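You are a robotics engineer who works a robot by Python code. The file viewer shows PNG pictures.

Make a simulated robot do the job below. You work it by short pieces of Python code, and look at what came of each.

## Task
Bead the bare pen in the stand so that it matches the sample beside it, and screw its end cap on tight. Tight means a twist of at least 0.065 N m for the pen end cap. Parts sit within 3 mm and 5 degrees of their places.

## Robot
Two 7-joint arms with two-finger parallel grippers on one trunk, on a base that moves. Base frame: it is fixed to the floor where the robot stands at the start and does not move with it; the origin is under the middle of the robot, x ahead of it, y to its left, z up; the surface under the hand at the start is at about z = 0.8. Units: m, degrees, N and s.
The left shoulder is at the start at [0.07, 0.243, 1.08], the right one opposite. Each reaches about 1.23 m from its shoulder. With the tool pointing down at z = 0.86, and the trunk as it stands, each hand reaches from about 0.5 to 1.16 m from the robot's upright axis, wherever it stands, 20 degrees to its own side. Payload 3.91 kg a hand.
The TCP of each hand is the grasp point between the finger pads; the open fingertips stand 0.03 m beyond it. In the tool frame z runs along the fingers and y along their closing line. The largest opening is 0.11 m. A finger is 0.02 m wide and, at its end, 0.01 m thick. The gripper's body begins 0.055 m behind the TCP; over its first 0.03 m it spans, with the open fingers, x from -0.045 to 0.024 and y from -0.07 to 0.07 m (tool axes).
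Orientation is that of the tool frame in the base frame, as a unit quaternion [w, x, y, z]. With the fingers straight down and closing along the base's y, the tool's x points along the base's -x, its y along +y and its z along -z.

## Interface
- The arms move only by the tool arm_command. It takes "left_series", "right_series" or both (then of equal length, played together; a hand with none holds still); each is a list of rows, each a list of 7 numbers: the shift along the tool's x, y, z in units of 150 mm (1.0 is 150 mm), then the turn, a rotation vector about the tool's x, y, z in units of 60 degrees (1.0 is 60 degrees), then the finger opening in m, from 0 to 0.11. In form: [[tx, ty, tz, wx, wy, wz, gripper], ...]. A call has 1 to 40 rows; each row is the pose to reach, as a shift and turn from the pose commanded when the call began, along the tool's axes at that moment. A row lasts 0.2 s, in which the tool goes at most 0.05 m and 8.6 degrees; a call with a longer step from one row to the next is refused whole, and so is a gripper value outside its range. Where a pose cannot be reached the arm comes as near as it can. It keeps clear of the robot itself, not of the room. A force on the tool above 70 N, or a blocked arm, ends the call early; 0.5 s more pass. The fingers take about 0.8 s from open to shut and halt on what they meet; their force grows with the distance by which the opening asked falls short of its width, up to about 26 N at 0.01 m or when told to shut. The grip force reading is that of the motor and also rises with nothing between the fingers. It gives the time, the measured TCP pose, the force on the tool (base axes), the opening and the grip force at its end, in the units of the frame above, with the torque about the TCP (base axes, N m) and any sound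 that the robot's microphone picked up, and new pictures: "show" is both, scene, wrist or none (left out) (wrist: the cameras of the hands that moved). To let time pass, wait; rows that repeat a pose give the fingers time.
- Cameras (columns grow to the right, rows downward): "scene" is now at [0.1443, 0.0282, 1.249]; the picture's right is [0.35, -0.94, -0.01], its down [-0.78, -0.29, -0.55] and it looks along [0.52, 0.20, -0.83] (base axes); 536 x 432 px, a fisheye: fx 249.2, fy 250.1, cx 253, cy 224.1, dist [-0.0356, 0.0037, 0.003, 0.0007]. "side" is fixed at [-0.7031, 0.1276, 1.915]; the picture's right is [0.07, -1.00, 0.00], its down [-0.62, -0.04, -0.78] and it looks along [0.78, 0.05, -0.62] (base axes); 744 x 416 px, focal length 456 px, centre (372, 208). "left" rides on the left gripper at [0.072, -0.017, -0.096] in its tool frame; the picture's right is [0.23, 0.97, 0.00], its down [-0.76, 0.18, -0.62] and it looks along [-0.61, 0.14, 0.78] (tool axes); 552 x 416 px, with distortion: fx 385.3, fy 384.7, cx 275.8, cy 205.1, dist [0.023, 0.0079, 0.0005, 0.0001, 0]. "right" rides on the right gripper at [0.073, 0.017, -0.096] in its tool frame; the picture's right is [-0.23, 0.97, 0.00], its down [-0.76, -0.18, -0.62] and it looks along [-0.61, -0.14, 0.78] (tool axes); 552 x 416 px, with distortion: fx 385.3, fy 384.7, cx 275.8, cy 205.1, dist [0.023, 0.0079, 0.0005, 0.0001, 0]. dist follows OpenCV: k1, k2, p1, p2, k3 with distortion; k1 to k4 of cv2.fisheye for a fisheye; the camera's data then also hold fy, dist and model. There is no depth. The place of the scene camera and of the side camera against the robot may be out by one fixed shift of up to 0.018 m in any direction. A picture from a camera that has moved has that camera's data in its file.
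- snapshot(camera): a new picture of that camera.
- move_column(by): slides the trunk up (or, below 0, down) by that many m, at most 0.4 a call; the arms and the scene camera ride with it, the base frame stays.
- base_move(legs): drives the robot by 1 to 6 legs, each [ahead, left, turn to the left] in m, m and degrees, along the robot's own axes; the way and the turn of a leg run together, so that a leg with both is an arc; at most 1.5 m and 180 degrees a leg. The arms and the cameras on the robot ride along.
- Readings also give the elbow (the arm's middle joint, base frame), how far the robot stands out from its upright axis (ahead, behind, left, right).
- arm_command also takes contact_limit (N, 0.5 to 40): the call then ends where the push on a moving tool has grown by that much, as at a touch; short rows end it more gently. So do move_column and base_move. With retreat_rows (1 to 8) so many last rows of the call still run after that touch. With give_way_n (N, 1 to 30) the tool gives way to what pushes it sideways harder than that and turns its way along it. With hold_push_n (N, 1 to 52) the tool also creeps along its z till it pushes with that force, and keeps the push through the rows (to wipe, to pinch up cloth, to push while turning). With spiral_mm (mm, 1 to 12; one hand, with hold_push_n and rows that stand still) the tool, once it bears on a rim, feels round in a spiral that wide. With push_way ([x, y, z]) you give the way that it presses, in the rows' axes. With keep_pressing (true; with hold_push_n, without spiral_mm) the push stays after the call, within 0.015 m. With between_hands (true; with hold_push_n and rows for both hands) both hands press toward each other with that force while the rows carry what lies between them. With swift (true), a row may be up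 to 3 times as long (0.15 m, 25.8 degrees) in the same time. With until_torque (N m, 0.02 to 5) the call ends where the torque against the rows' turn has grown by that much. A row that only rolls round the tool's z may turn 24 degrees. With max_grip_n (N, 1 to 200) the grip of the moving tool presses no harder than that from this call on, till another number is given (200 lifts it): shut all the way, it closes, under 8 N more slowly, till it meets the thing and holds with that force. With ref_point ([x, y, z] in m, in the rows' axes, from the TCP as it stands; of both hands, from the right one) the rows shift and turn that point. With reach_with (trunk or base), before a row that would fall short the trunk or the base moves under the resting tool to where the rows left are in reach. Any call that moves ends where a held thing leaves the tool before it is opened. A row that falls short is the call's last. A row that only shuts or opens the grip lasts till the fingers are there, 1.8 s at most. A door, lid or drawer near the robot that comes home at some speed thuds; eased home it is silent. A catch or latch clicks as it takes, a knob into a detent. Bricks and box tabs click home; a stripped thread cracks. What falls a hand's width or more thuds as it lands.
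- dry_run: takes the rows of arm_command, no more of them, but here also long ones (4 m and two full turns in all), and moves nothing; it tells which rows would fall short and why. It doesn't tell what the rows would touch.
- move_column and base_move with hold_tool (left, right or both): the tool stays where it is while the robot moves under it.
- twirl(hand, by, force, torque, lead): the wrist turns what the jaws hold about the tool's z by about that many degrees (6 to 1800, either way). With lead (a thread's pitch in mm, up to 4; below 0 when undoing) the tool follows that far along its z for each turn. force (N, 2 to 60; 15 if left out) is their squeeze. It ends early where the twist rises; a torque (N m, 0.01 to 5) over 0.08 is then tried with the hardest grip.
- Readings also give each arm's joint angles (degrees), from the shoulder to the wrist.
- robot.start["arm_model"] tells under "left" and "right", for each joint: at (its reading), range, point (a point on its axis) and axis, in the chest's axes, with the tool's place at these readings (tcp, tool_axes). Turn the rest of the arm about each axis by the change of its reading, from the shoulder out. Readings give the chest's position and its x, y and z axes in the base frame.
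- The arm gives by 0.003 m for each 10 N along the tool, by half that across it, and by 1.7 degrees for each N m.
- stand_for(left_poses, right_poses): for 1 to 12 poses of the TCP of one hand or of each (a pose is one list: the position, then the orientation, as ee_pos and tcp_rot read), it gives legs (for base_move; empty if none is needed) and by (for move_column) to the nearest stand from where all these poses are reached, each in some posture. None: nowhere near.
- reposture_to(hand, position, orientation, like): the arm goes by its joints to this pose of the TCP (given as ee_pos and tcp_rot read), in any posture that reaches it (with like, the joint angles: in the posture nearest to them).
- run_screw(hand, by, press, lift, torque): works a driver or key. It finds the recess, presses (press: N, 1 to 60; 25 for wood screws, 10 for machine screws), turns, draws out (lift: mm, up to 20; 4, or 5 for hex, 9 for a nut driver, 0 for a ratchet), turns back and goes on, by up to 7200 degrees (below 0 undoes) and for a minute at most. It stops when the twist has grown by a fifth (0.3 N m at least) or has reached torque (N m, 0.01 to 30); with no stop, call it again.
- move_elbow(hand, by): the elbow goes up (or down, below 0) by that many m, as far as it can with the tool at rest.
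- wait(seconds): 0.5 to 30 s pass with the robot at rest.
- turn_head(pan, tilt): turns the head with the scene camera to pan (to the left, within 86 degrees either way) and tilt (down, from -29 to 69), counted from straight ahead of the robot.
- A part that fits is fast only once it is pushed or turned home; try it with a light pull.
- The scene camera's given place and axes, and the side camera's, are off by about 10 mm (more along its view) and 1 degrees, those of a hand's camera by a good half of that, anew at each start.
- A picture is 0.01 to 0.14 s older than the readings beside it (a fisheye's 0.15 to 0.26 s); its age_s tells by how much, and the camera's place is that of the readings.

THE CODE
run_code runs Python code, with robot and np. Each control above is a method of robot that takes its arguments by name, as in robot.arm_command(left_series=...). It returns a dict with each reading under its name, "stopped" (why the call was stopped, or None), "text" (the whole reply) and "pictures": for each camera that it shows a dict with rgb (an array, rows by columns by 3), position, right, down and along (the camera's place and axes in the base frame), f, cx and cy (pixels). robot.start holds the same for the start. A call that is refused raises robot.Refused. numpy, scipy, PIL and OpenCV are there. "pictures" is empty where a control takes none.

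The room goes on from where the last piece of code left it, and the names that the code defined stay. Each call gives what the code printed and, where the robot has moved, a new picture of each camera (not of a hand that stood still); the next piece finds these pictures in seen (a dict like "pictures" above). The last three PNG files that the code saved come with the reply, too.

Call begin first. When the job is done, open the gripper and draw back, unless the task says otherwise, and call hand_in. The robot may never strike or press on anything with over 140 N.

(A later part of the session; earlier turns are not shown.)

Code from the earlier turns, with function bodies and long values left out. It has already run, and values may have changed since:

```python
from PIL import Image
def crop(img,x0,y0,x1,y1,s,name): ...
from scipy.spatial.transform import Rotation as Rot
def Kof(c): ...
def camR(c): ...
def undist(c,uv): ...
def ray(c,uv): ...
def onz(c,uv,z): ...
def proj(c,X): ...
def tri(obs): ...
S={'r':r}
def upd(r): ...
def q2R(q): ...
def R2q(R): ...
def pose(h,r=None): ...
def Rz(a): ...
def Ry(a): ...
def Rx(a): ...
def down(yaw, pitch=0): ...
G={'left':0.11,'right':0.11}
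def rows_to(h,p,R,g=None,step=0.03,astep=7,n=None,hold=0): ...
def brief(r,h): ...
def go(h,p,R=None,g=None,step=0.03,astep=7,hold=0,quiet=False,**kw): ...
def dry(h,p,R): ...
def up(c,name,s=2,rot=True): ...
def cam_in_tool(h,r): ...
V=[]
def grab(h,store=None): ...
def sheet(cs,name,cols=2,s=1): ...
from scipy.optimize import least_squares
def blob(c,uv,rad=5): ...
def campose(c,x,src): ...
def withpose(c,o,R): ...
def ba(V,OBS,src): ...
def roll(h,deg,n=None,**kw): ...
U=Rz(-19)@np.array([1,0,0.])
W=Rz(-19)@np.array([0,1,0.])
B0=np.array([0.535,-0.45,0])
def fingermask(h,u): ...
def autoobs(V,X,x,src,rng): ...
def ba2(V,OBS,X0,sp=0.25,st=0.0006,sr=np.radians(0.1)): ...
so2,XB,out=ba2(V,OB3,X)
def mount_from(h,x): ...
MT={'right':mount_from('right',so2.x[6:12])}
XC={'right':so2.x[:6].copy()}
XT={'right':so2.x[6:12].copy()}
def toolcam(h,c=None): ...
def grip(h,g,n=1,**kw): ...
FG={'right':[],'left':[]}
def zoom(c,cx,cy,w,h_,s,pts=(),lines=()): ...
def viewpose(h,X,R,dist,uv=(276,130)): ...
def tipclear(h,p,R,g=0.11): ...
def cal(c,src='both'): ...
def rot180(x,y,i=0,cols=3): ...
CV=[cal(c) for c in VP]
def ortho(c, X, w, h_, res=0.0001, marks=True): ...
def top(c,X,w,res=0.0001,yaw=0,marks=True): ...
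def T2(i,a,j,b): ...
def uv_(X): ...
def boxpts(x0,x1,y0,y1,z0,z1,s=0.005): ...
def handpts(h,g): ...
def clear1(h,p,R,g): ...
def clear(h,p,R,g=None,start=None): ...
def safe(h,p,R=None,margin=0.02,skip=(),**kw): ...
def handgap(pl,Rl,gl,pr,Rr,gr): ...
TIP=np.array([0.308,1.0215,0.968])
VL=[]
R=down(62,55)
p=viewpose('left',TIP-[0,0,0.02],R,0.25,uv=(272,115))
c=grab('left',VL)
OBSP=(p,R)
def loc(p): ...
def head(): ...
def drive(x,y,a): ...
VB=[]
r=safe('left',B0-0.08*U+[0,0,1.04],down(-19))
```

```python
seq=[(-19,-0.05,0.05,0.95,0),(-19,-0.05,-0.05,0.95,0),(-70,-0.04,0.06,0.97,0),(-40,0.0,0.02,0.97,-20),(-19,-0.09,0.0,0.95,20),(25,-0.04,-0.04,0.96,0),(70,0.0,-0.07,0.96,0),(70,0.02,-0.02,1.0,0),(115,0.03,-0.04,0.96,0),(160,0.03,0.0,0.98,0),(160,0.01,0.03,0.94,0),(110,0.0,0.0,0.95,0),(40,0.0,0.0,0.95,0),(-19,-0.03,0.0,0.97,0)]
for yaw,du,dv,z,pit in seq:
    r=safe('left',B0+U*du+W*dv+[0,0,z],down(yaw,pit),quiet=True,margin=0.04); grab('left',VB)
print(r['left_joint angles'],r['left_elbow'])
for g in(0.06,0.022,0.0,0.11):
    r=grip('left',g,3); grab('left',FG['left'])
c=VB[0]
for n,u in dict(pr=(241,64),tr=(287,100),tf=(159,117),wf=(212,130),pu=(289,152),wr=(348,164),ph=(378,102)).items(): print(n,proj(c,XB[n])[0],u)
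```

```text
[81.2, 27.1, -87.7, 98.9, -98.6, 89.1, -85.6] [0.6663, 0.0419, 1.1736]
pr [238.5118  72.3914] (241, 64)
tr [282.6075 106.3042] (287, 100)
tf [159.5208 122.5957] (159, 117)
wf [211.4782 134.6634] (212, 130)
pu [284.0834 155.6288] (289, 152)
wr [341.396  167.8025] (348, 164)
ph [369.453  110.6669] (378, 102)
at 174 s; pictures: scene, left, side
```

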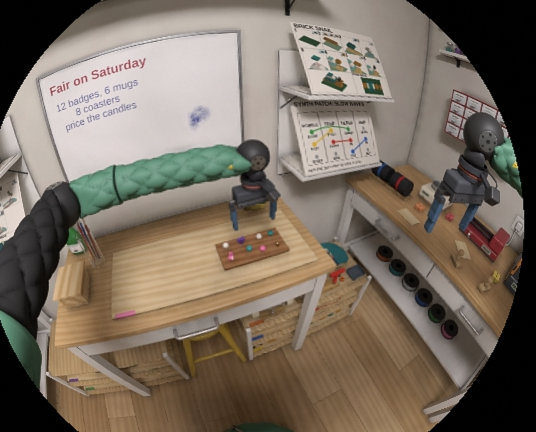

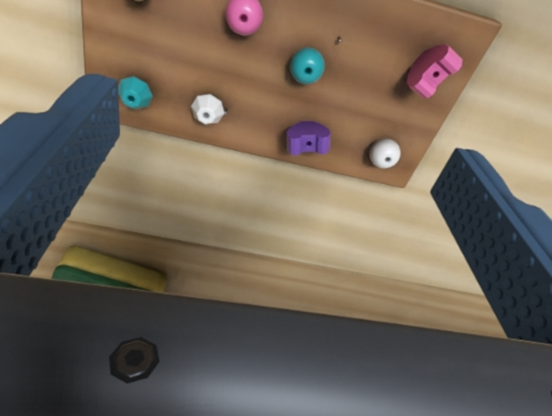

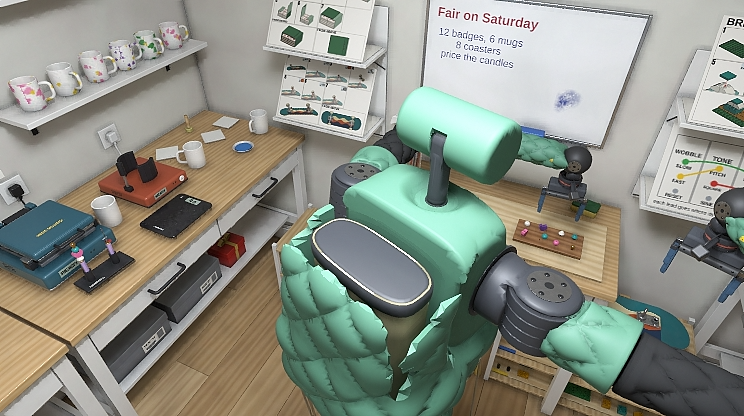

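```python
O0=[(0,n,blob(VB[0],u,4)) for n,u in dict(pr=(241,64),tr=(287,100),tf=(159,117),wf=(212,130),pu=(289,152),wr=(348,164),ph=(378,102)).items()]+[(14,n,blob(VB[14],u,5)) for n,u in dict(pr=(244,17),tr=(307,71),tf=(131,96),wf=(206,114),pu=(309,143),wr=(388,160),ph=(437,74)).items()]
def f(x): return np.concatenate([proj(withpose(VB[i],*campose(VB[i],x,'cam')),XB[n])[0]-u for i,n,u in O0]+[x[:3]/0.005,x[3:]/0.01])
x=least_squares(f,np.zeros(6),x_scale=0.001).x;print(x,np.abs(f(x)).max())
OL=autoobs(VB,XB,x,'cam',range(len(VB)))
OL=[o for o in OL if np.linalg.norm(proj(withpose(VB[o[0]],*campose(VB[o[0]],x,'cam')),XB[o[1]])[0]-o[2])<6]
print(len(OL))
soL,XBL,outL=ba2(VB,OL,XB)
for n in XBL: print(n,XBL[n],(XBL[n]-XB[n])*1e3)
MT['left']=mount_from('left',soL.x[6:12]);XC['left']=soL.x[:6].copy();XT['left']=soL.x[6:12].copy();print(MT['left'])
ims=[]
for c in [VB[0]]+FG['left'][:3]:
    tc=toolcam('left',c);g=c['gap']/2
    L=[proj(tc,[[0.01,s*g,-0.03],[0.01,s*g,0.03],[-0.01,s*g,0.03],[-0.01,s*g,-0.03]]) for s in(-1,1)]
    ims.append(zoom(c,270,180,400,260,1.5,lines=L))
sheet(ims,'a.png')
CB={o[0]:withpose(V[o[0]],o[5],o[6]) for o in out}
sheet([top(CB[i],XB['wf']-[0,0,0.009],0.045,0.00015,0) for i in(2,4,5,9,10,11,12,8)],'b.png',cols=4)
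```

```text
[-0.0057  0.0006  0.0127 -0.0039  0.0039  0.0159] 2.5339365093056356
87
pix rms 0.07442602099414727
cam mount [-4.8832  1.4125 12.9293] [-0.2529 -0.0583  0.7015] sd [0.5304 0.8077 1.2558] [0.0852 0.1561 0.1812]
tcp mount [-7.763   0.3684 13.121 ] [-0.3222  0.1014  0.7534]
cam dev [0.5376 0.5915 0.5911] [0.0597 0.0479 0.0271]
tcp dev [0.5408 0.4545 0.5299] [0.0426 0.0513 0.043 ]
ph [ 0.5299 -0.3568  0.8404] [ 0.4029  0.6198 -0.5918]
pr [ 0.4891 -0.4596  0.8374] [ 0.5675 -0.013  -0.5543]
pu [ 0.5657 -0.4304  0.8406] [ 0.7784  0.3645 -0.6042]
tf [ 0.5249 -0.5332  0.8375] [ 0.9278 -0.188  -0.613 ]
tr [ 0.5204 -0.4277  0.8373] [ 0.5842  0.2756 -0.5521]
wf [ 0.5404 -0.4916  0.8374] [ 0.8797  0.0437 -0.5636]
wr [ 0.5859 -0.3788  0.8372] [ 0.7443  0.7505 -0.7894]
(array([ 0.0621, -0.0203, -0.0863]), array([[ 0.2181, -0.7618, -0.61  ],
       [ 0.9759,  0.1658,  0.1419],
       [-0.007 , -0.6263,  0.7796]]))
at 174 s; pictures: a.png, b.png
```

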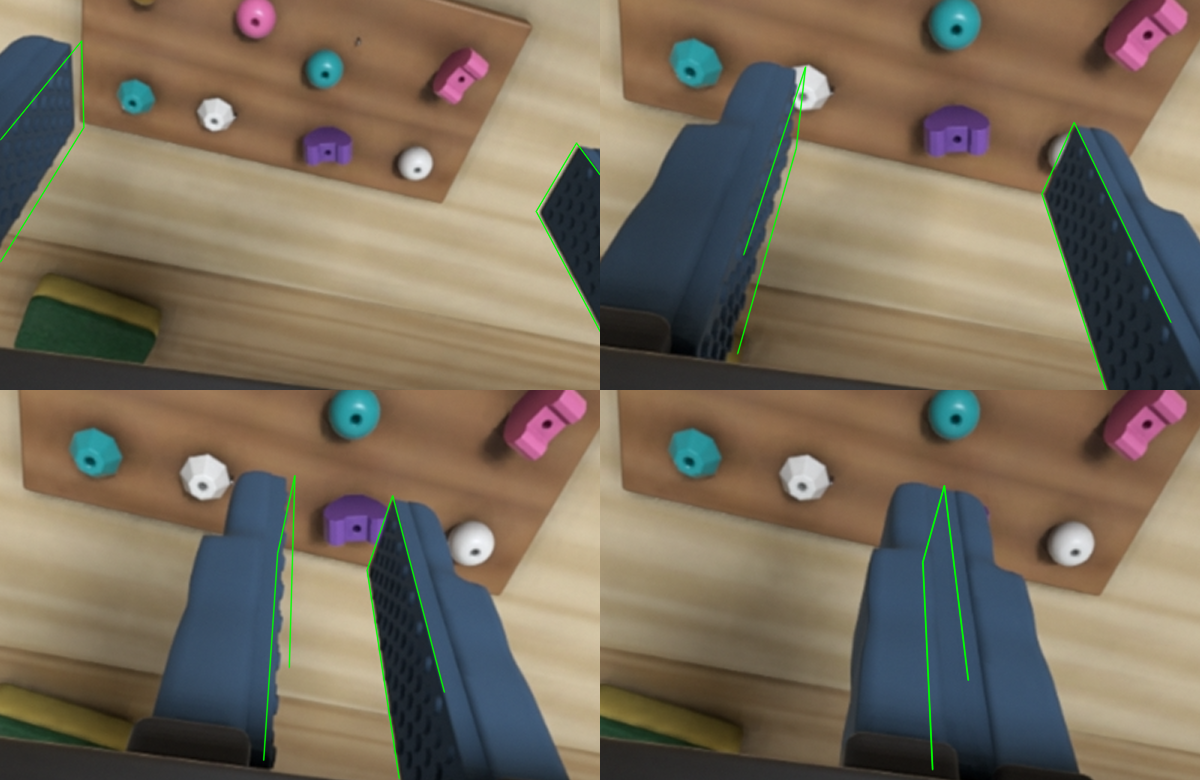

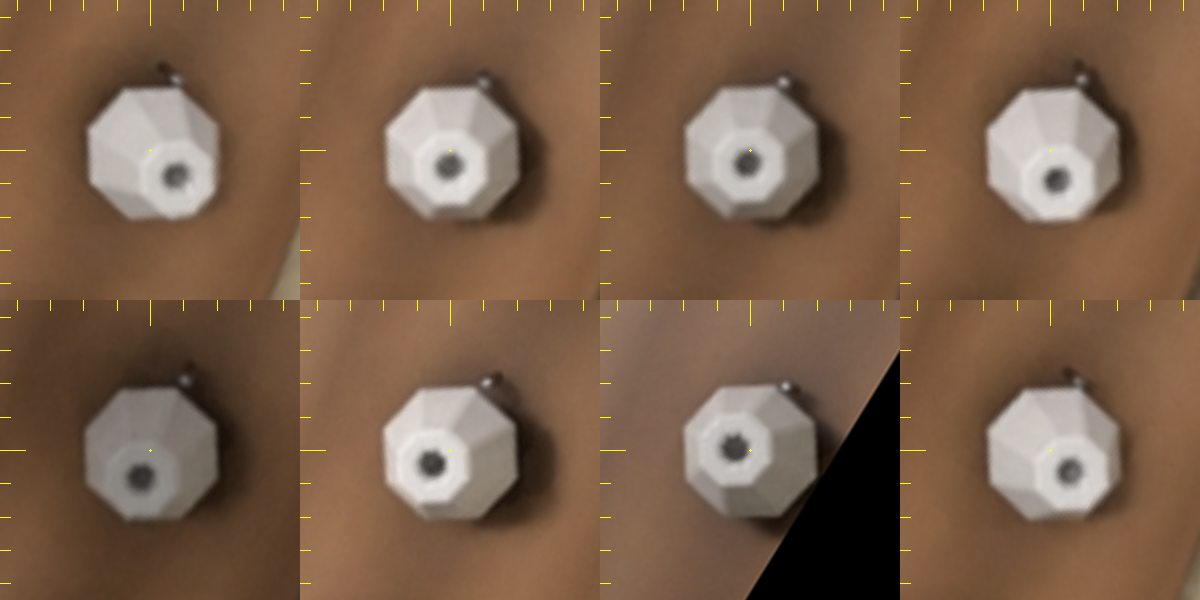

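```python
r=safe('left',B0-0.06*U+[0,0,1.1],down(-19))
r=safe('left',loc([0.58,0.27,1.17]),down(head()))
WF=np.array([0.5399,-0.4920,0.829])
r=safe('right',[WF[0]-0.03,WF[1],1.05],down(-88))
r=safe('right',[WF[0],WF[1],0.92],down(-88),g=0.036,margin=0.02)
r=go('right',[WF[0],WF[1],0.882],down(-88),step=0.015)
c=grab('right');print(r['right_joint angles'])
def pnp(c,X,cinit=None):
    c0=cinit or cal(c);O=[]
    for n,p in X.items():
        u=proj(c0,p)[0]
        if not(8<u[0]<543 and 8<u[1]<290):continue
        dist=np.linalg.norm(p-c0['position']); rad=int(round(0.0033*385/dist))
        u2=blob(c,u,rad);print(n,u,u2-u)
pnp(c,XB)
def tooloverlay(c,zc=0.0245,s=4,w=220,h_=200):
    tc=toolcam(c['h'],c);a=np.linspace(0,2*np.pi,40)
    L=[proj(tc,[[0,0,zc-0.02],[0,0,zc+0.05]])]
    u=proj(tc,[[0,0,zc]])[0]
    return zoom(c,u[0],u[1],w,h_,s,pts=proj(tc,[[0,0,zc+k*0.01] for k in range(-1,5)]),lines=L)
Image.fromarray(tooloverlay(c)).save('a.png')
```

```text
left t 175.8 p [ 0.4784 -0.4309  1.1002] z [-0.0036  0.0026 -1.    ] yaw -19.1 F [-0.9, 0.0, 0.1] T [0.0, 0.02, -0.01] gap 0.1099 0.0 stop None
left t 179.2 p [ 0.5512 -0.1039  1.1697] z [ 0.  0. -1.] yaw -41.9 F [0.1, 0.7, 0.1] T [-0.03, -0.01, 0.01] gap 0.1099 0.0 stop None
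right t 183.7 p [ 0.5101 -0.4905  1.0483] z [-0.0028 -0.0001 -1.    ] yaw -87.9 F [0.1, 0.0, 0.5] T [0.0, -0.01, 0.0] gap 0.1099 0.1 stop None
right t 185.2 p [ 0.5395 -0.4943  0.9187] z [-0.0056 -0.0058 -1.    ] yaw -87.9 F [-0.6, 0.8, -0.6] T [-0.02, 0.01, -0.02] gap 0.0362 0.0 stop None
right t 186.3 p [ 0.5402 -0.4895  0.8831] z [ 0.0014 -0.0014 -1.    ] yaw -87.9 F [0.7, -0.9, 0.7] T [0.01, 0.04, 0.01] gap 0.0362 0.0 stop None
[73.9, 26.6, -85.2, 89.4, -104.9, 86.8, -71.5]
pr [114.3368  66.7767] [ 0.7449 -0.9526]
tf [254.3678 208.7761] [ 1.1243 -0.4931]
wf [270.2556 123.7788] [ 1.303  -0.8051]
at 187 s; pictures: scene, right, left, side, a.png
```

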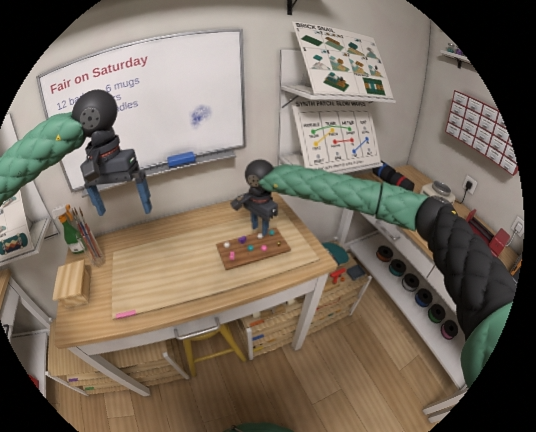

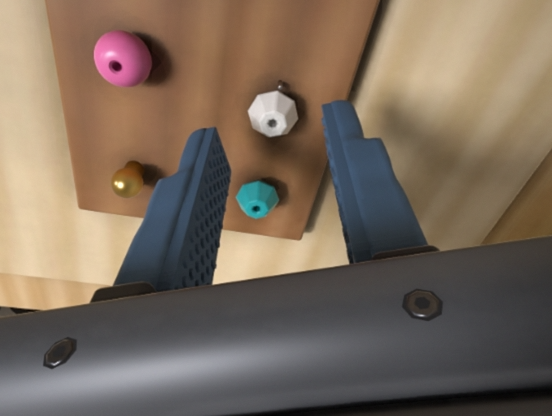

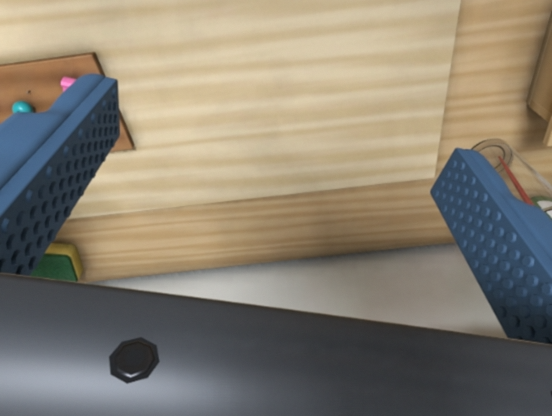

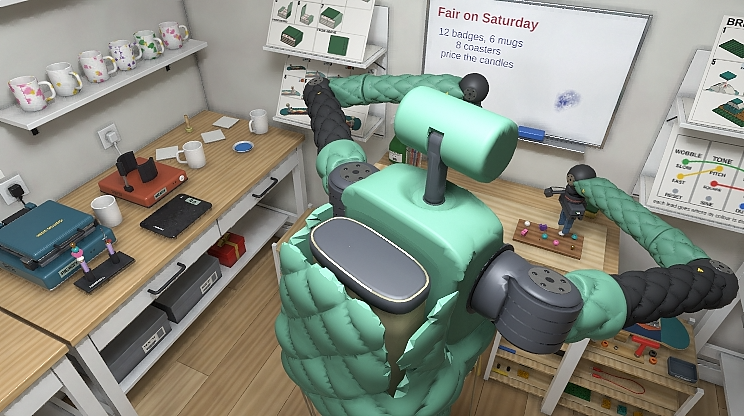

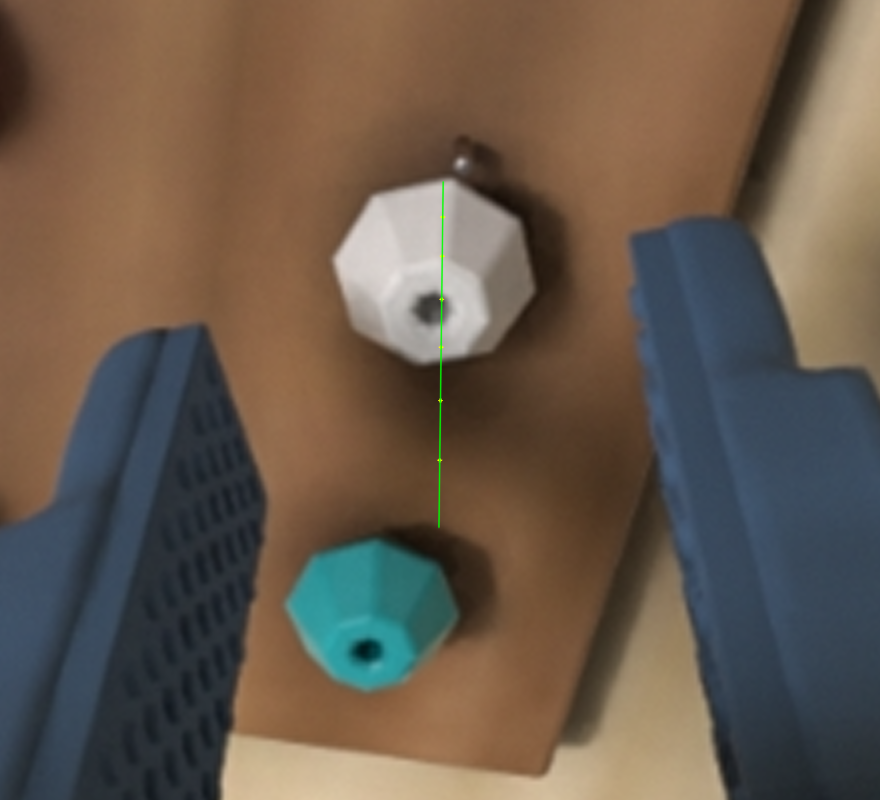

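```python
def visfix(c,X,names=None,verbose=True):
    # true camera place from known bead holes (turn from the readings); returns calibrated camera and TCP pose
    c0=cal(c);O=[]
    for n,p in X.items():
        if names and n not in names: continue
        u=proj(c0,p)[0]
        if not(10<u[0]<541 and 10<u[1]<270):continue
        dist=np.linalg.norm(p-c0['position']); rad=int(round(0.0031*385/dist))
        O.append((p,blob(c,u,rad),n))
    R=camR(c0)
    def f(x): 
        cc=withpose(c0,c0['position']+x[:3],Rot.from_rotvec(x[3:]).as_matrix()@R)
        return np.concatenate([(proj(cc,p)[0]-u)/0.15 for p,u,n in O]+[x[:3]/0.001,x[3:]/0.0008])
    so=least_squares(f,np.zeros(6),x_scale=0.001);x=so.x
    cc=withpose(c0,c0['position']+x[:3],Rot.from_rotvec(x[3:]).as_matrix()@R)
    t,Rc=MT[c['h']];Rt=camR(cc)@Rc.T;pt=cc['position']-Rt@t
    if verbose: print('visfix',[o[2] for o in O],'shift mm',x[:3]*1e3,'res',np.abs(so.fun[:-6]).max()*0.15,'tcp',pt,'read',c['p'])
    return cc,pt,Rt
def rel(h,d,w=(0,0,0),n=None,step=0.01,g=None,hold=0,quiet=False,**kw):
    p,R=pose(h); dt=R.T@np.array(d,float); wt=R.T@np.array(w,float)
    n=n or max(1,int(np.ceil(max(np.linalg.norm(dt)/step,np.linalg.norm(wt)/6))))
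    if g is not None: G[h]=g
    rows=[[float(v) for v in [*(dt*(i+1)/n/0.15),*(wt*(i+1)/n/60),G[h]]] for i in range(n)]; rows+=[rows[-1]]*hold
    r=upd(robot.arm_command(**{h+'_series':rows},**kw))
    if not quiet: brief(r,h)
    return r
cc,pt,Rt=visfix(c,XB,['pr','tf','wf'])
print('bead in tool',Rt.T@(WF-pt),Rt[:,2])
d=WF-(pt+Rt[:,2]*0.0245);print(d)
r=rel('right',[d[0],d[1],-0.015],contact_limit=4)
c=grab('right');cc,pt,Rt=visfix(c,XB,['pr','tf','wf']);print('bead in tool',Rt.T@(WF-pt),Rt[:,2])
Image.fromarray(tooloverlay(c)).save('a.png')
```

```text
visfix ['pr', 'tf', 'wf'] shift mm [-0.58   -0.3437 -0.2341] res 0.03974821072270629 tcp [ 0.5408 -0.4906  0.8828] read [ 0.54   -0.4897  0.8827]
bead in tool [-0.0013 -0.0011  0.0538] [ 0.0025 -0.0011 -1.    ]
[-0.0009 -0.0014 -0.0293]
right t 188.0 p [ 0.5393 -0.4913  0.8671] z [ 0.0014 -0.0014 -1.    ] yaw -87.9 F [0.8, -0.3, 0.3] T [0.01, -0.01, 0.0] gap 0.0362 0.1 stop None
visfix ['pr', 'tf', 'wf'] shift mm [ 0.3515 -0.2304  0.3004] res 0.12040449201307979 tcp [ 0.5402 -0.4927  0.8683] read [ 0.5393 -0.4914  0.8673]
bead in tool [ 0.0008 -0.0004  0.0393] [ 0.0022 -0.0008 -1.    ]
at 188 s; pictures: scene, right, side, a.png
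```

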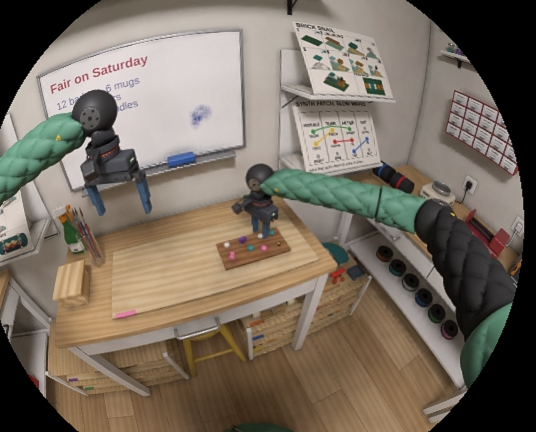

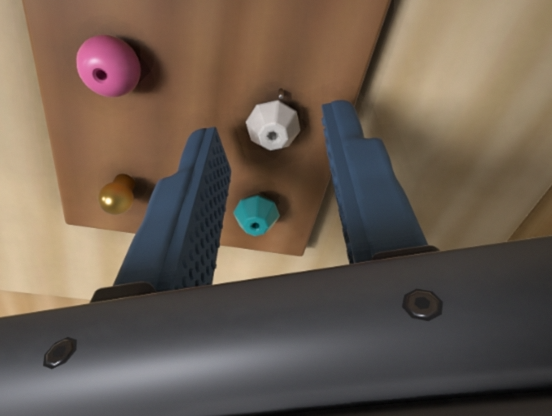

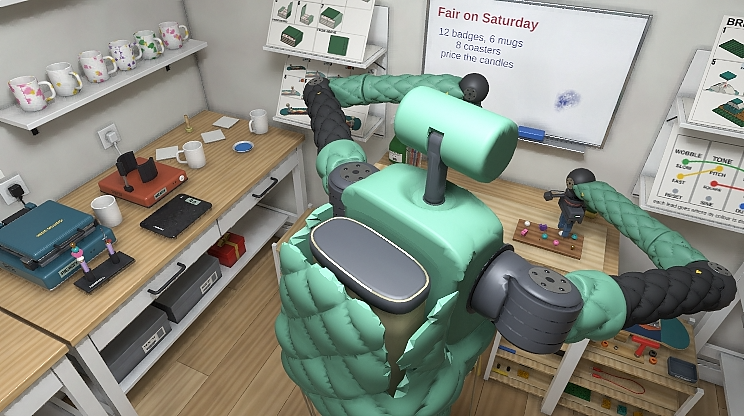

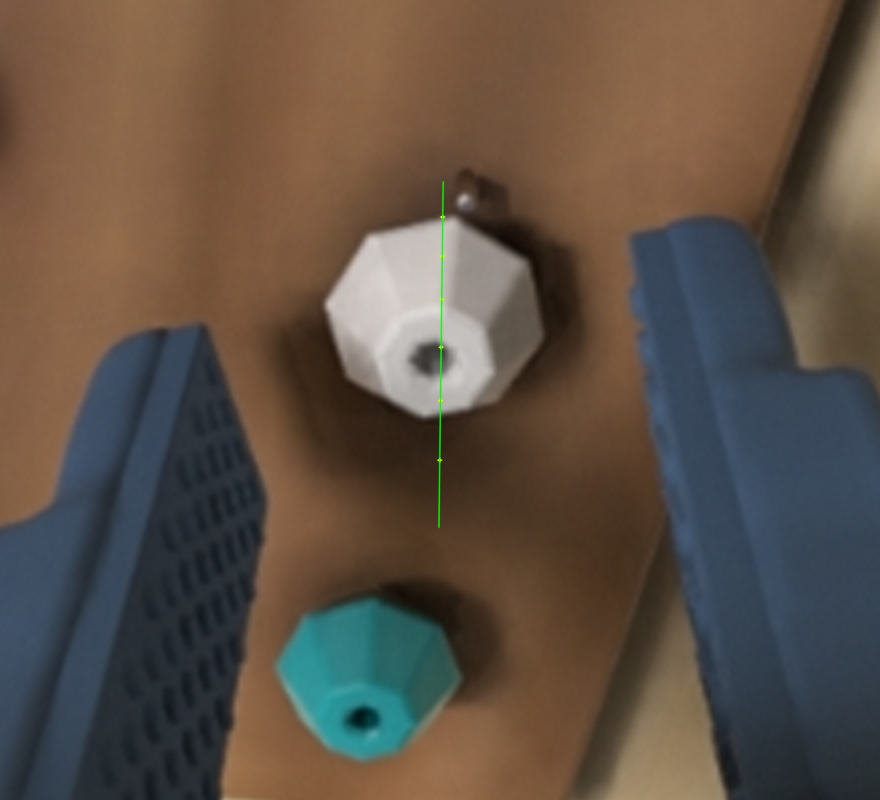

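```python
d=WF-(pt+Rt[:,2]*0.0245);print(d)
r=rel('right',[d[0],d[1]*0.5,d[2]],contact_limit=4)
c=grab('right');cc,pt,Rt=visfix(c,XB,['pr','tf','wf']);print('bead in tool',Rt.T@(WF-pt),Rt[:,2])
c_pre=c
if r['stopped'] is None:
    r=grip('right',0.0,1,max_grip_n=12);brief(r,'right');c=grab('right');brief(S['r'],'right')
sheet([tooloverlay(c_pre,s=3.5),tooloverlay(c,s=3.5)],'a.png')
```

```text
[-0.0004  0.0008 -0.0148]
right t 189.6 p [ 0.5399 -0.4921  0.8529] z [ 0.0014 -0.0014 -1.    ] yaw -87.9 F [0.0, -0.2, -0.1] T [0.02, 0.02, -0.03] gap 0.0362 0.1 stop None
visfix ['pr', 'tf', 'wf'] shift mm [-0.2267  0.5902  0.1811] res 0.07819364909607886 tcp [ 0.5402 -0.4923  0.8529] read [ 0.5399 -0.492   0.8528]
bead in tool [ 0.0004 -0.0003  0.0239] [ 0.0012 -0.0011 -1.    ]
right t 191.5 p [ 0.5399 -0.4923  0.8524] z [ 0.0013  0.0071 -1.    ] yaw -88.4 F [0.3, 0.1, 0.1] T [0.01, -0.01, 0.02] gap 0.0193 10.2 stop None
right t 192.0 p [ 0.5398 -0.4924  0.8529] z [ 0.0013  0.0071 -1.    ] yaw -88.4 F [1.0, -0.7, -0.7] T [0.01, -0.02, -0.01] gap 0.0193 9.5 stop None
at 192 s; pictures: scene, right, side, a.png
```

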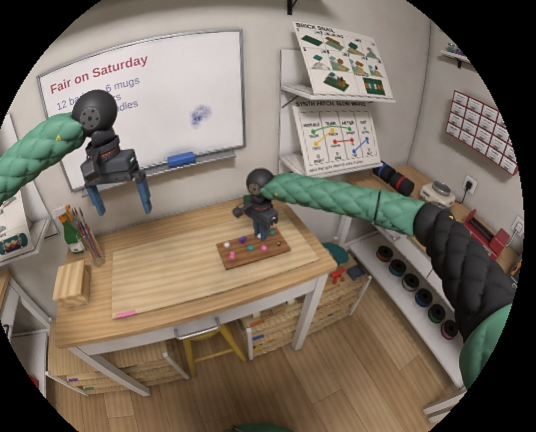

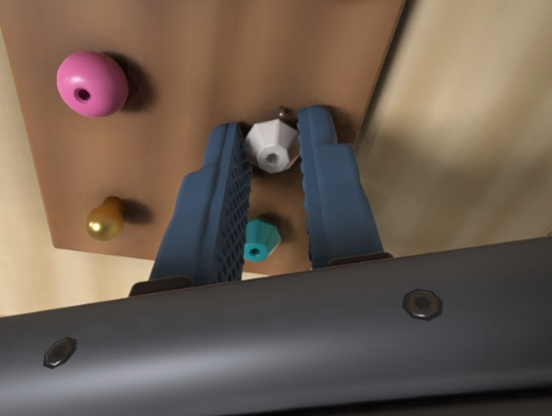

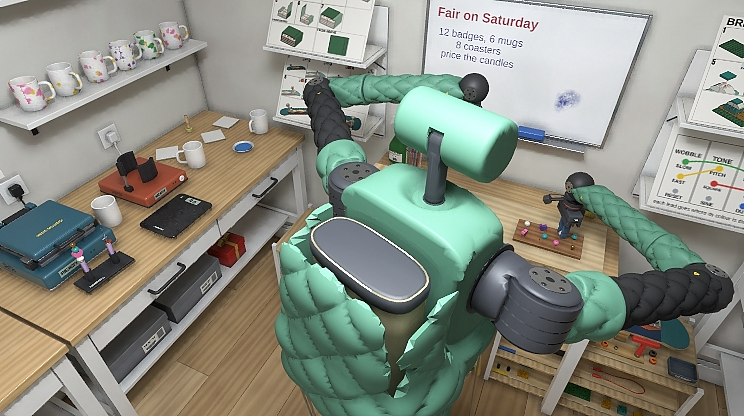

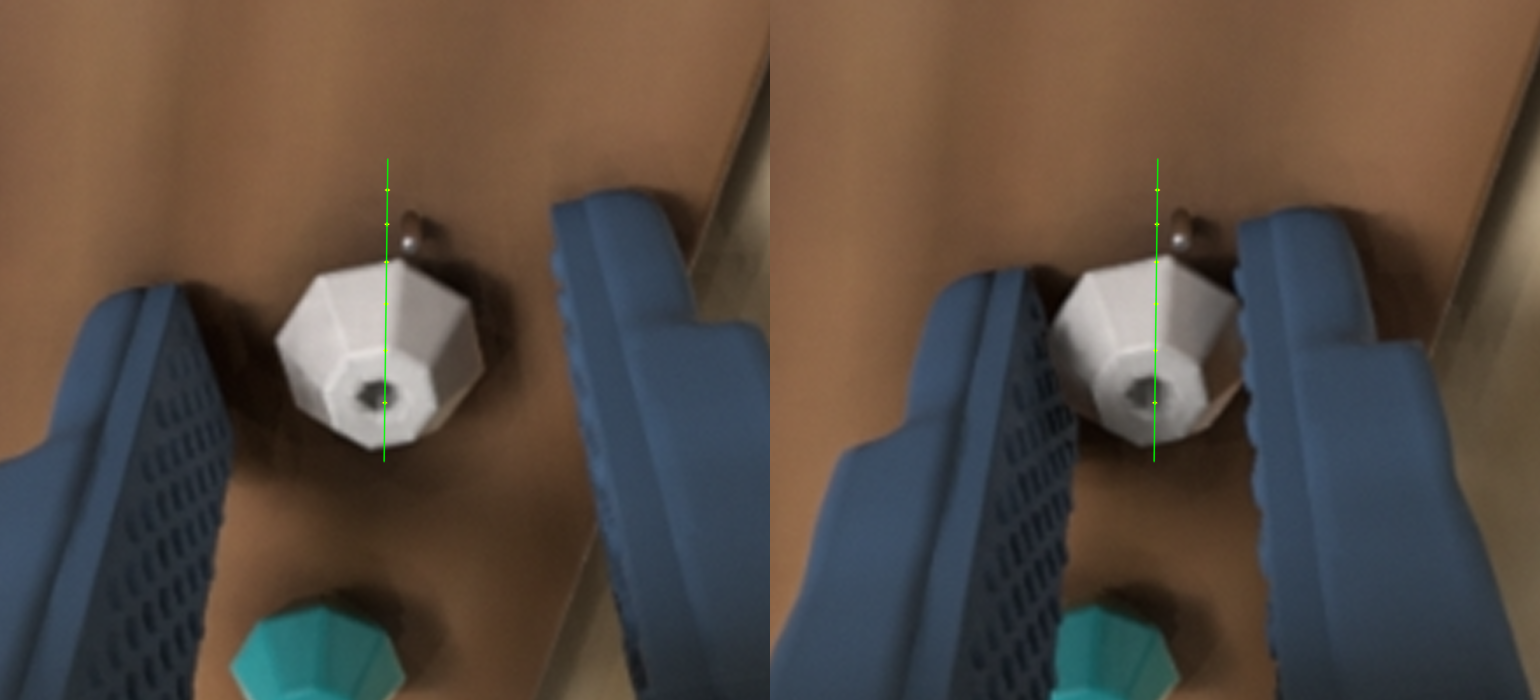

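```python
r=rel('right',[0,0,0.02],step=0.005)
r=rel('right',[0,0,0.08],step=0.02)
c=grab('right');cH=c
sheet([tooloverlay(c,s=3.5)],'a.png',cols=1)
```

```text
right t 193.3 p [ 0.5408 -0.492   0.8745] z [ 0.0013  0.0071 -1.    ] yaw -88.4 F [0.3, 0.3, -0.5] T [0.01, 0.0, 0.0] gap 0.0193 10.0 stop None
right t 194.7 p [ 0.5389 -0.4915  0.954 ] z [ 0.0013  0.0071 -1.    ] yaw -88.4 F [-0.2, 1.6, 0.1] T [0.02, 0.02, 0.04] gap 0.0193 10.2 stop None
at 195 s; pictures: scene, right, side, a.png
```

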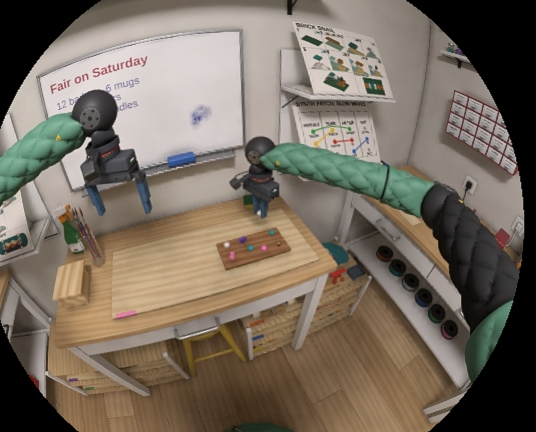

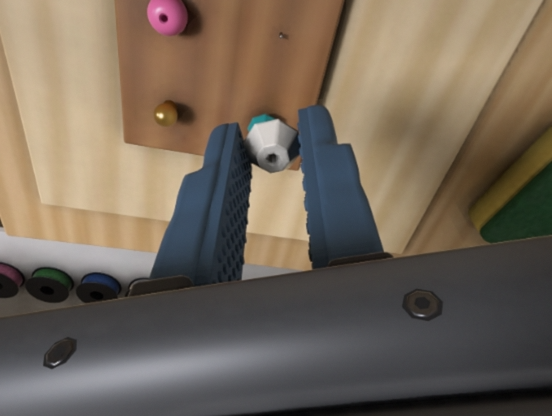

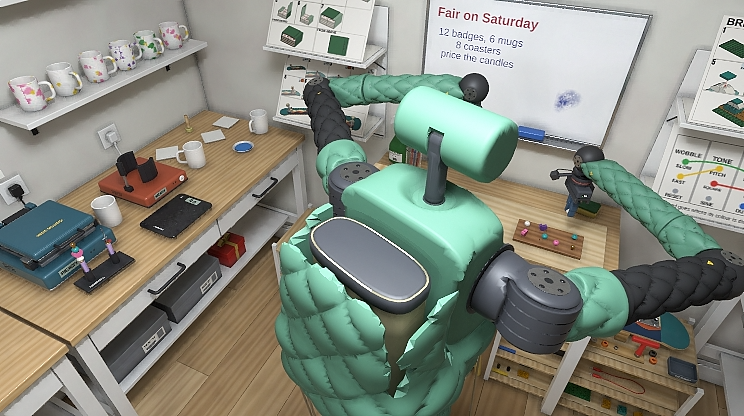

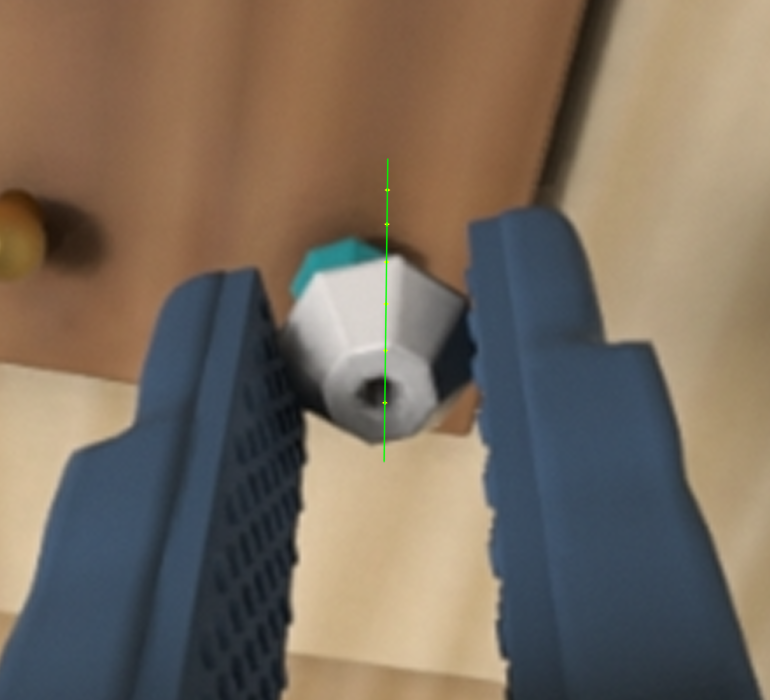

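```python
r=safe('right',loc([0.6,-0.25,1.15]),down(head()-40))
r=drive(S['r']['robot x, y, heading'][0],S['r']['robot x, y, heading'][1],0)
r=drive(-0.02,0.281,66)
brief(r,'right');print(r['right_elbow'],r['left_elbow'])
```

```text
right t 198.9 p [ 0.2168 -0.506   1.1495] z [ 0.0045 -0.0039 -1.    ] yaw -81.8 F [0.0, -0.1, 0.6] T [0.02, 0.01, -0.01] gap 0.0193 9.8 stop None
drive None [-0.0521, 0.0784, 0.1]
drive None [-0.0221, 0.2806, 66.7]
right t 205.9 p [0.446  0.7247 1.149 ] z [ 0.0034  0.0029 -1.    ] yaw 26.5 F [1.0, 0.0, -0.2] T [-0.01, 0.0, 0.02] gap 0.0193 10.3 stop None
[0.7572, 0.3418, 1.2407] [-0.5353, 0.8819, 1.2636]
at 206 s; pictures: scene, right, left, side
```

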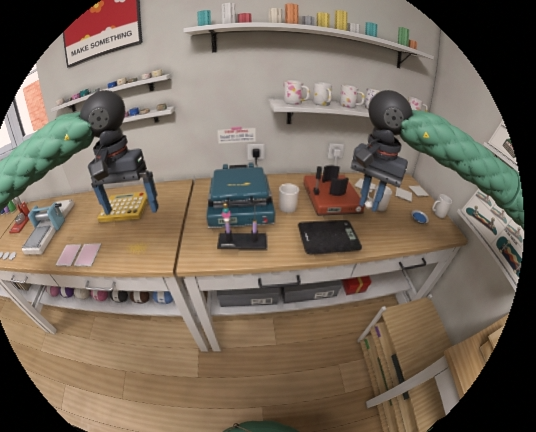

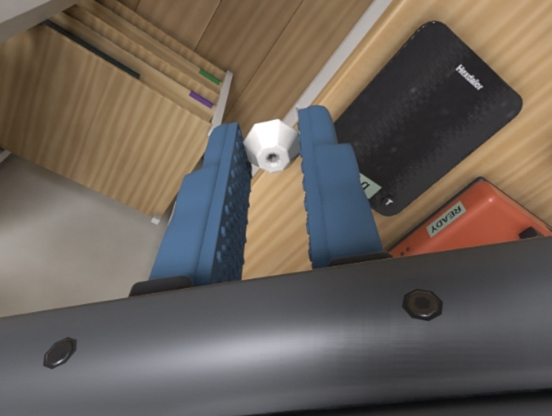

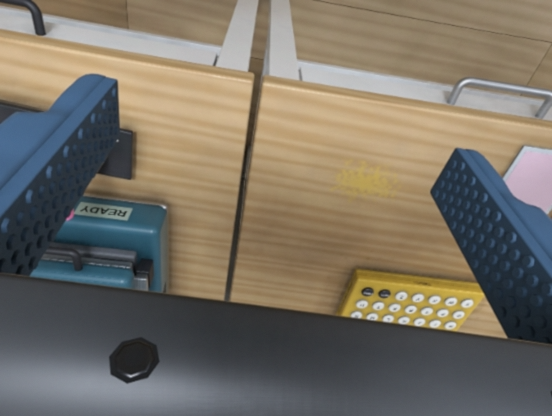

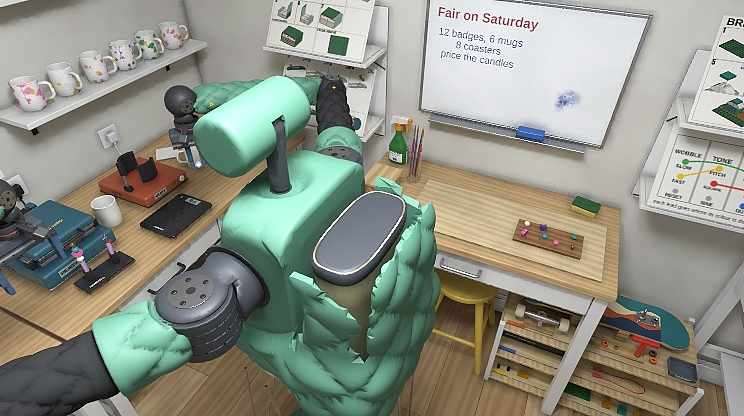

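```python
for i in(1,2):
    d=np.array([0.2072,1.0716,0])-CV[i]['position'];print(i,np.degrees(np.arctan2(d[1],d[0])))
G['right']=0.0
r=safe('left',OBSP[0]-0.06*W+[0,0,0.06],OBSP[1])
r=safe('left',OBSP[0],OBSP[1],margin=0.04);cl=cal(grab('left'));print(r['left_joint angles'])
SAMP=np.array([0.222,1.06,0])
sheet([ortho(cl,[0.308,1.0215,0.935],0.04,0.11,0.000125),ortho(cl,[0.222,1.06,0.935],0.04,0.11,0.000125),ortho(CV[4],[0.222,1.06,0.935],0.04,0.11,0.000125),ortho(CV[3],[0.222,1.06,0.935],0.04,0.11,0.000125)],'a.png',cols=4)
for c in(cl,CV[4],CV[3]):
    d=SAMP-c['position'];print(np.degrees(np.arctan2(d[1],d[0])))
```

```text
1 80.1393734315253
2 66.76363360173507
left t 209.2 p [0.2384 0.8531 1.0536] z [ 0.3876  0.7211 -0.5743] yaw 61.6 F [0.7, 0.2, -0.1] T [0.01, 0.01, 0.0] gap 0.1099 0.0 stop None
left t 210.3 p [0.2546 0.9074 0.9961] z [ 0.3809  0.7279 -0.5701] yaw 61.9 F [0.0, 0.0, -0.3] T [0.01, -0.02, -0.02] gap 0.1099 0.1 stop None
[77.8, 33.2, -96.0, 127.6, -161.5, 89.2, -86.3]
90.44228004430421
35.13290250053773
111.93843416819142
at 211 s; pictures: scene, left, side, a.png
```

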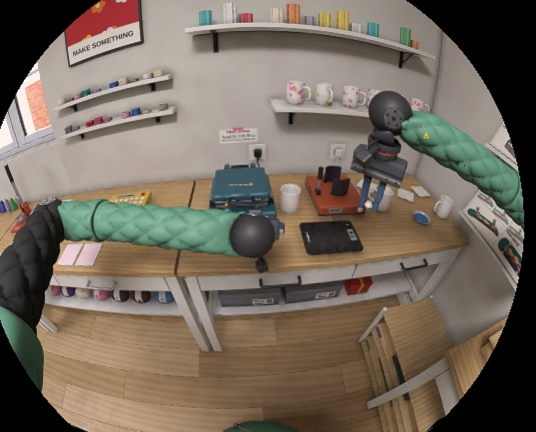

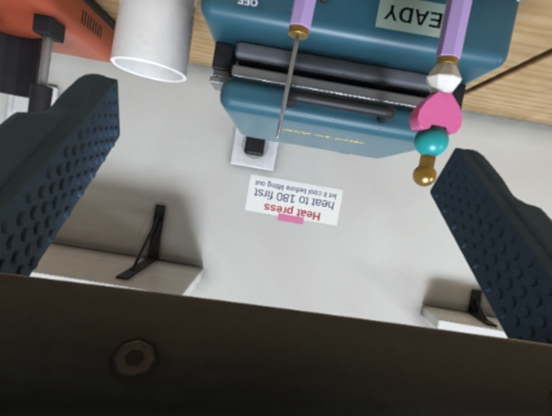

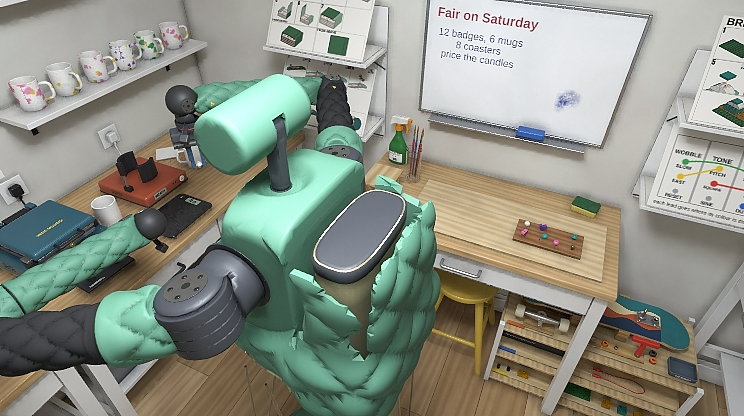

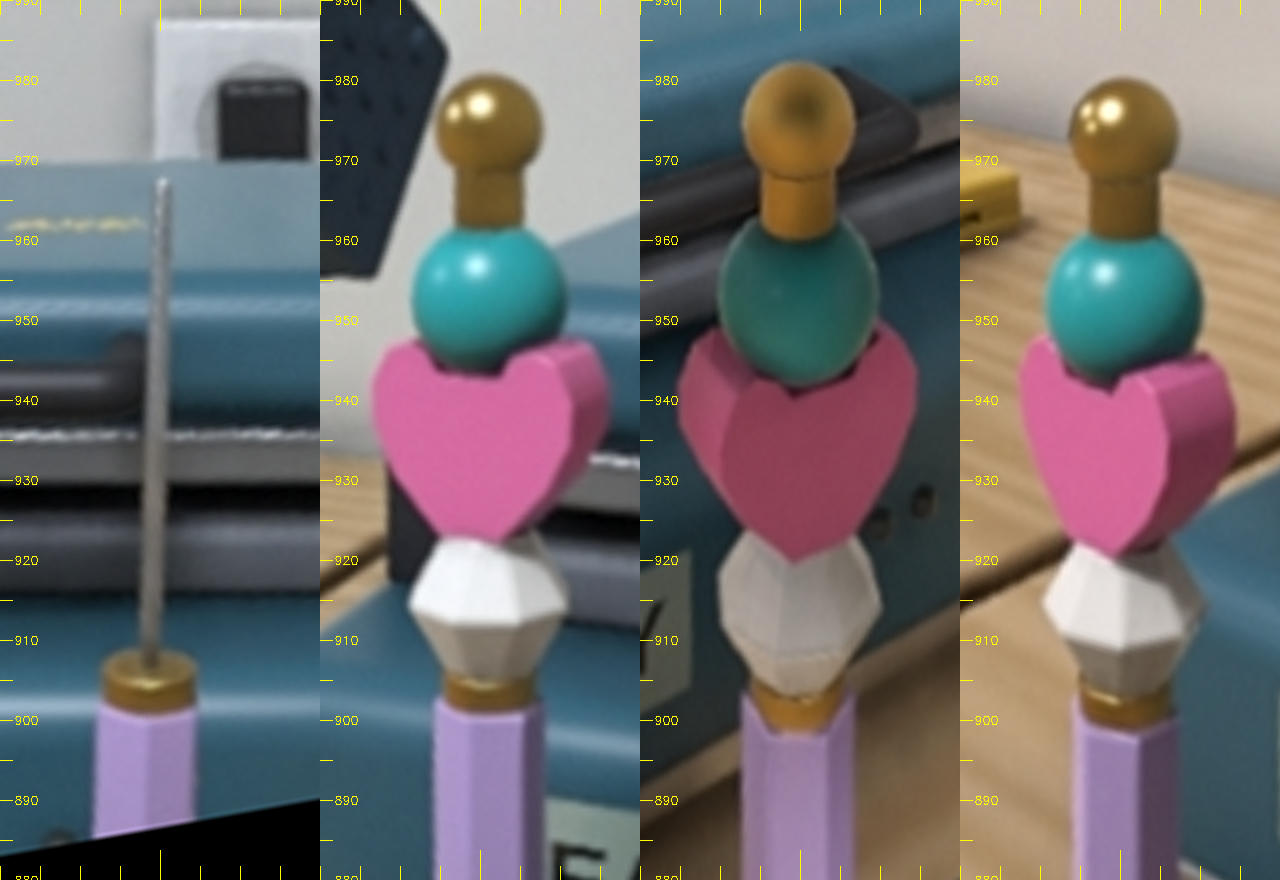

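```python
def edir(c,X):
    d=np.array(X)-c['position'];d[2]=0;d/=np.linalg.norm(d);return np.array([d[1],-d[0],0])
A=[];b=[]
for c,off in((cl,-0.00165),(CV[3],-0.0020),(CV[4],-0.0001)):
    e=edir(c,TIP);A.append(e[:2]);b.append(off)
dl=np.linalg.lstsq(np.array(A),np.array(b),rcond=None);print(A,dl)
AX=np.array([-dl[0][0],-dl[0][1],0.061]);AX/=np.linalg.norm(AX);print('axis',AX)
TIP=np.array([0.3081,1.0214,0.9677])
def along(yaw,ax):
    z=np.array([0,0,1.]);w=np.cross(z,ax);return Rot.from_rotvec(w/np.linalg.norm(w)*np.arcsin(np.linalg.norm(w))).as_matrix()@down(yaw)
Rb=along(-3.2,AX); BT=np.array([0.0006,-0.0003,0.033])
ph=TIP+AX*0.02-Rb@BT;print(ph,handgap(*pose('left'),0.11,ph,Rb,0.02),handgap(*pose('left'),0.11,ph-AX*0.08,Rb,0.02))
r=safe('right',[0.33,1.04,1.15],Rb)
r=safe('right',ph+AX*0.04,Rb)
r=safe('right',ph,Rb,margin=0.012,step=0.012)
def both(Xc,w=0.05,h_=0.075,name='a.png'):
    cr=cal(grab('right'));cl=cal(grab('left'))
    a=ortho(cl,Xc,w,h_,0.0001);b=tooloverlay(cr,s=5,w=150,h_=h_/0.0001/5,zc=0.04)
    H=min(a.shape[0],b.shape[0]);Image.fromarray(np.hstack([a[:H],b[:H]])).save(name);return cl,cr
cl,cr=both(TIP+[0,0,0.005])
```

```text
[array([ 0.9325, -0.3612]), array([ 0.9995, -0.0314]), array([ 0.2469, -0.969 ])] (array([-0.002 , -0.0004]), array([0.]), np.int32(2), array([1.498 , 0.8695]))
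axis [0.0324 0.0068 0.9995]
[0.3104 1.022  1.0206] 0.07038580700993508 0.040107675690353076
right t 214.2 p [0.329  1.0406 1.1497] z [-0.0261 -0.0053 -0.9996] yaw -3.2 F [0.1, -0.6, -0.4] T [0.0, -0.01, 0.01] gap 0.0193 10.2 stop None
right t 215.3 p [0.311  1.0234 1.0599] z [-0.0341 -0.003  -0.9994] yaw -3.2 F [-1.0, -0.4, -0.5] T [0.0, 0.02, 0.0] gap 0.0193 10.1 stop None
right t 216.7 p [0.3106 1.0221 1.0215] z [-0.0383 -0.0109 -0.9992] yaw -3.3 F [-0.4, 0.3, 0.1] T [-0.04, 0.0, 0.01] gap 0.0193 10.3 stop None
at 218 s; pictures: scene, right, side, a.png
```

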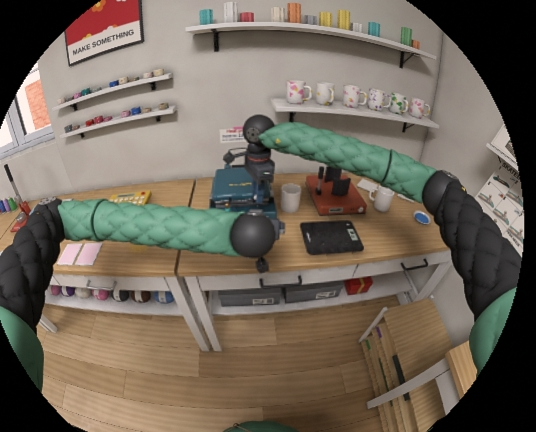

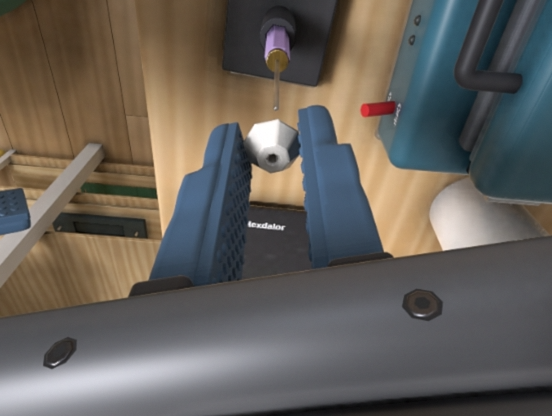

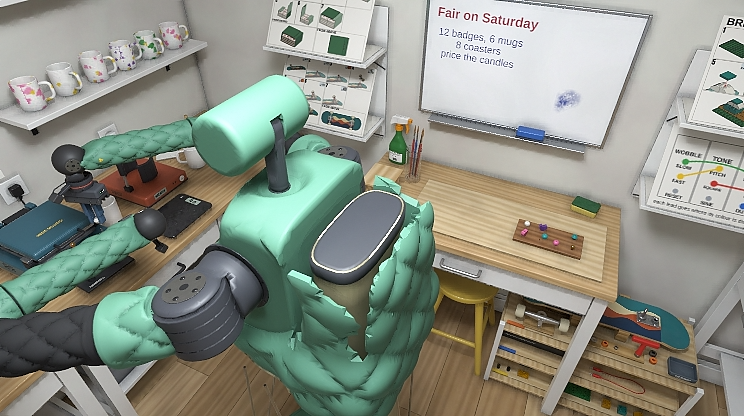

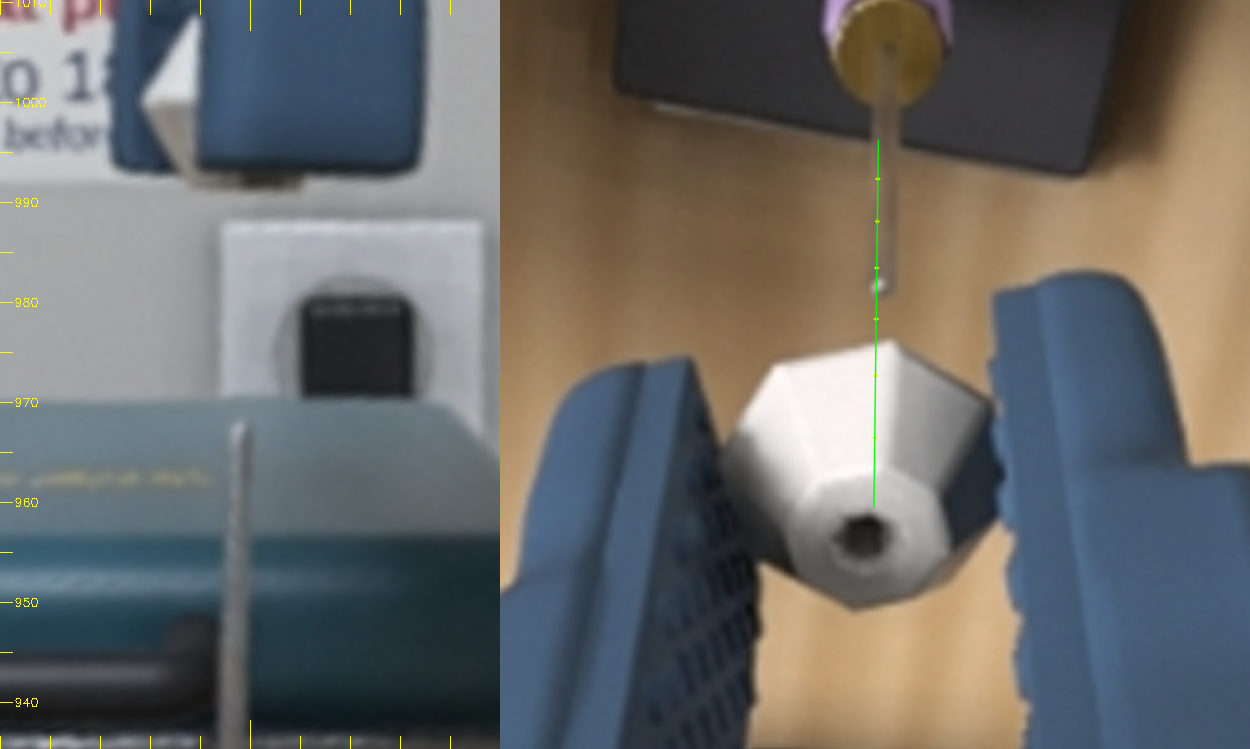

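```python
def solve2(cl,dy,de,h='right'):
    R=pose(h)[1];e=edir(cl,TIP)
    d=np.linalg.solve(np.array([R[:2,1],e[:2]]),np.array([dy,de]));return np.array([d[0],d[1],0])
d=solve2(cl,0.0008,0.0001);print(d)
r=rel('right',d+pose('right')[1][:,2]*0.019,contact_limit=3)
cl,cr=both(TIP+[0,0,0.0])
```

```text
[0.0004 0.0008 0.    ]
right t 218.8 p [0.3097 1.0232 1.0015] z [-0.0383 -0.0109 -0.9992] yaw -3.3 F [0.4, -0.7, -0.5] T [-0.01, 0.02, 0.02] gap 0.0193 10.2 stop None
at 220 s; pictures: scene, right, side, a.png
```

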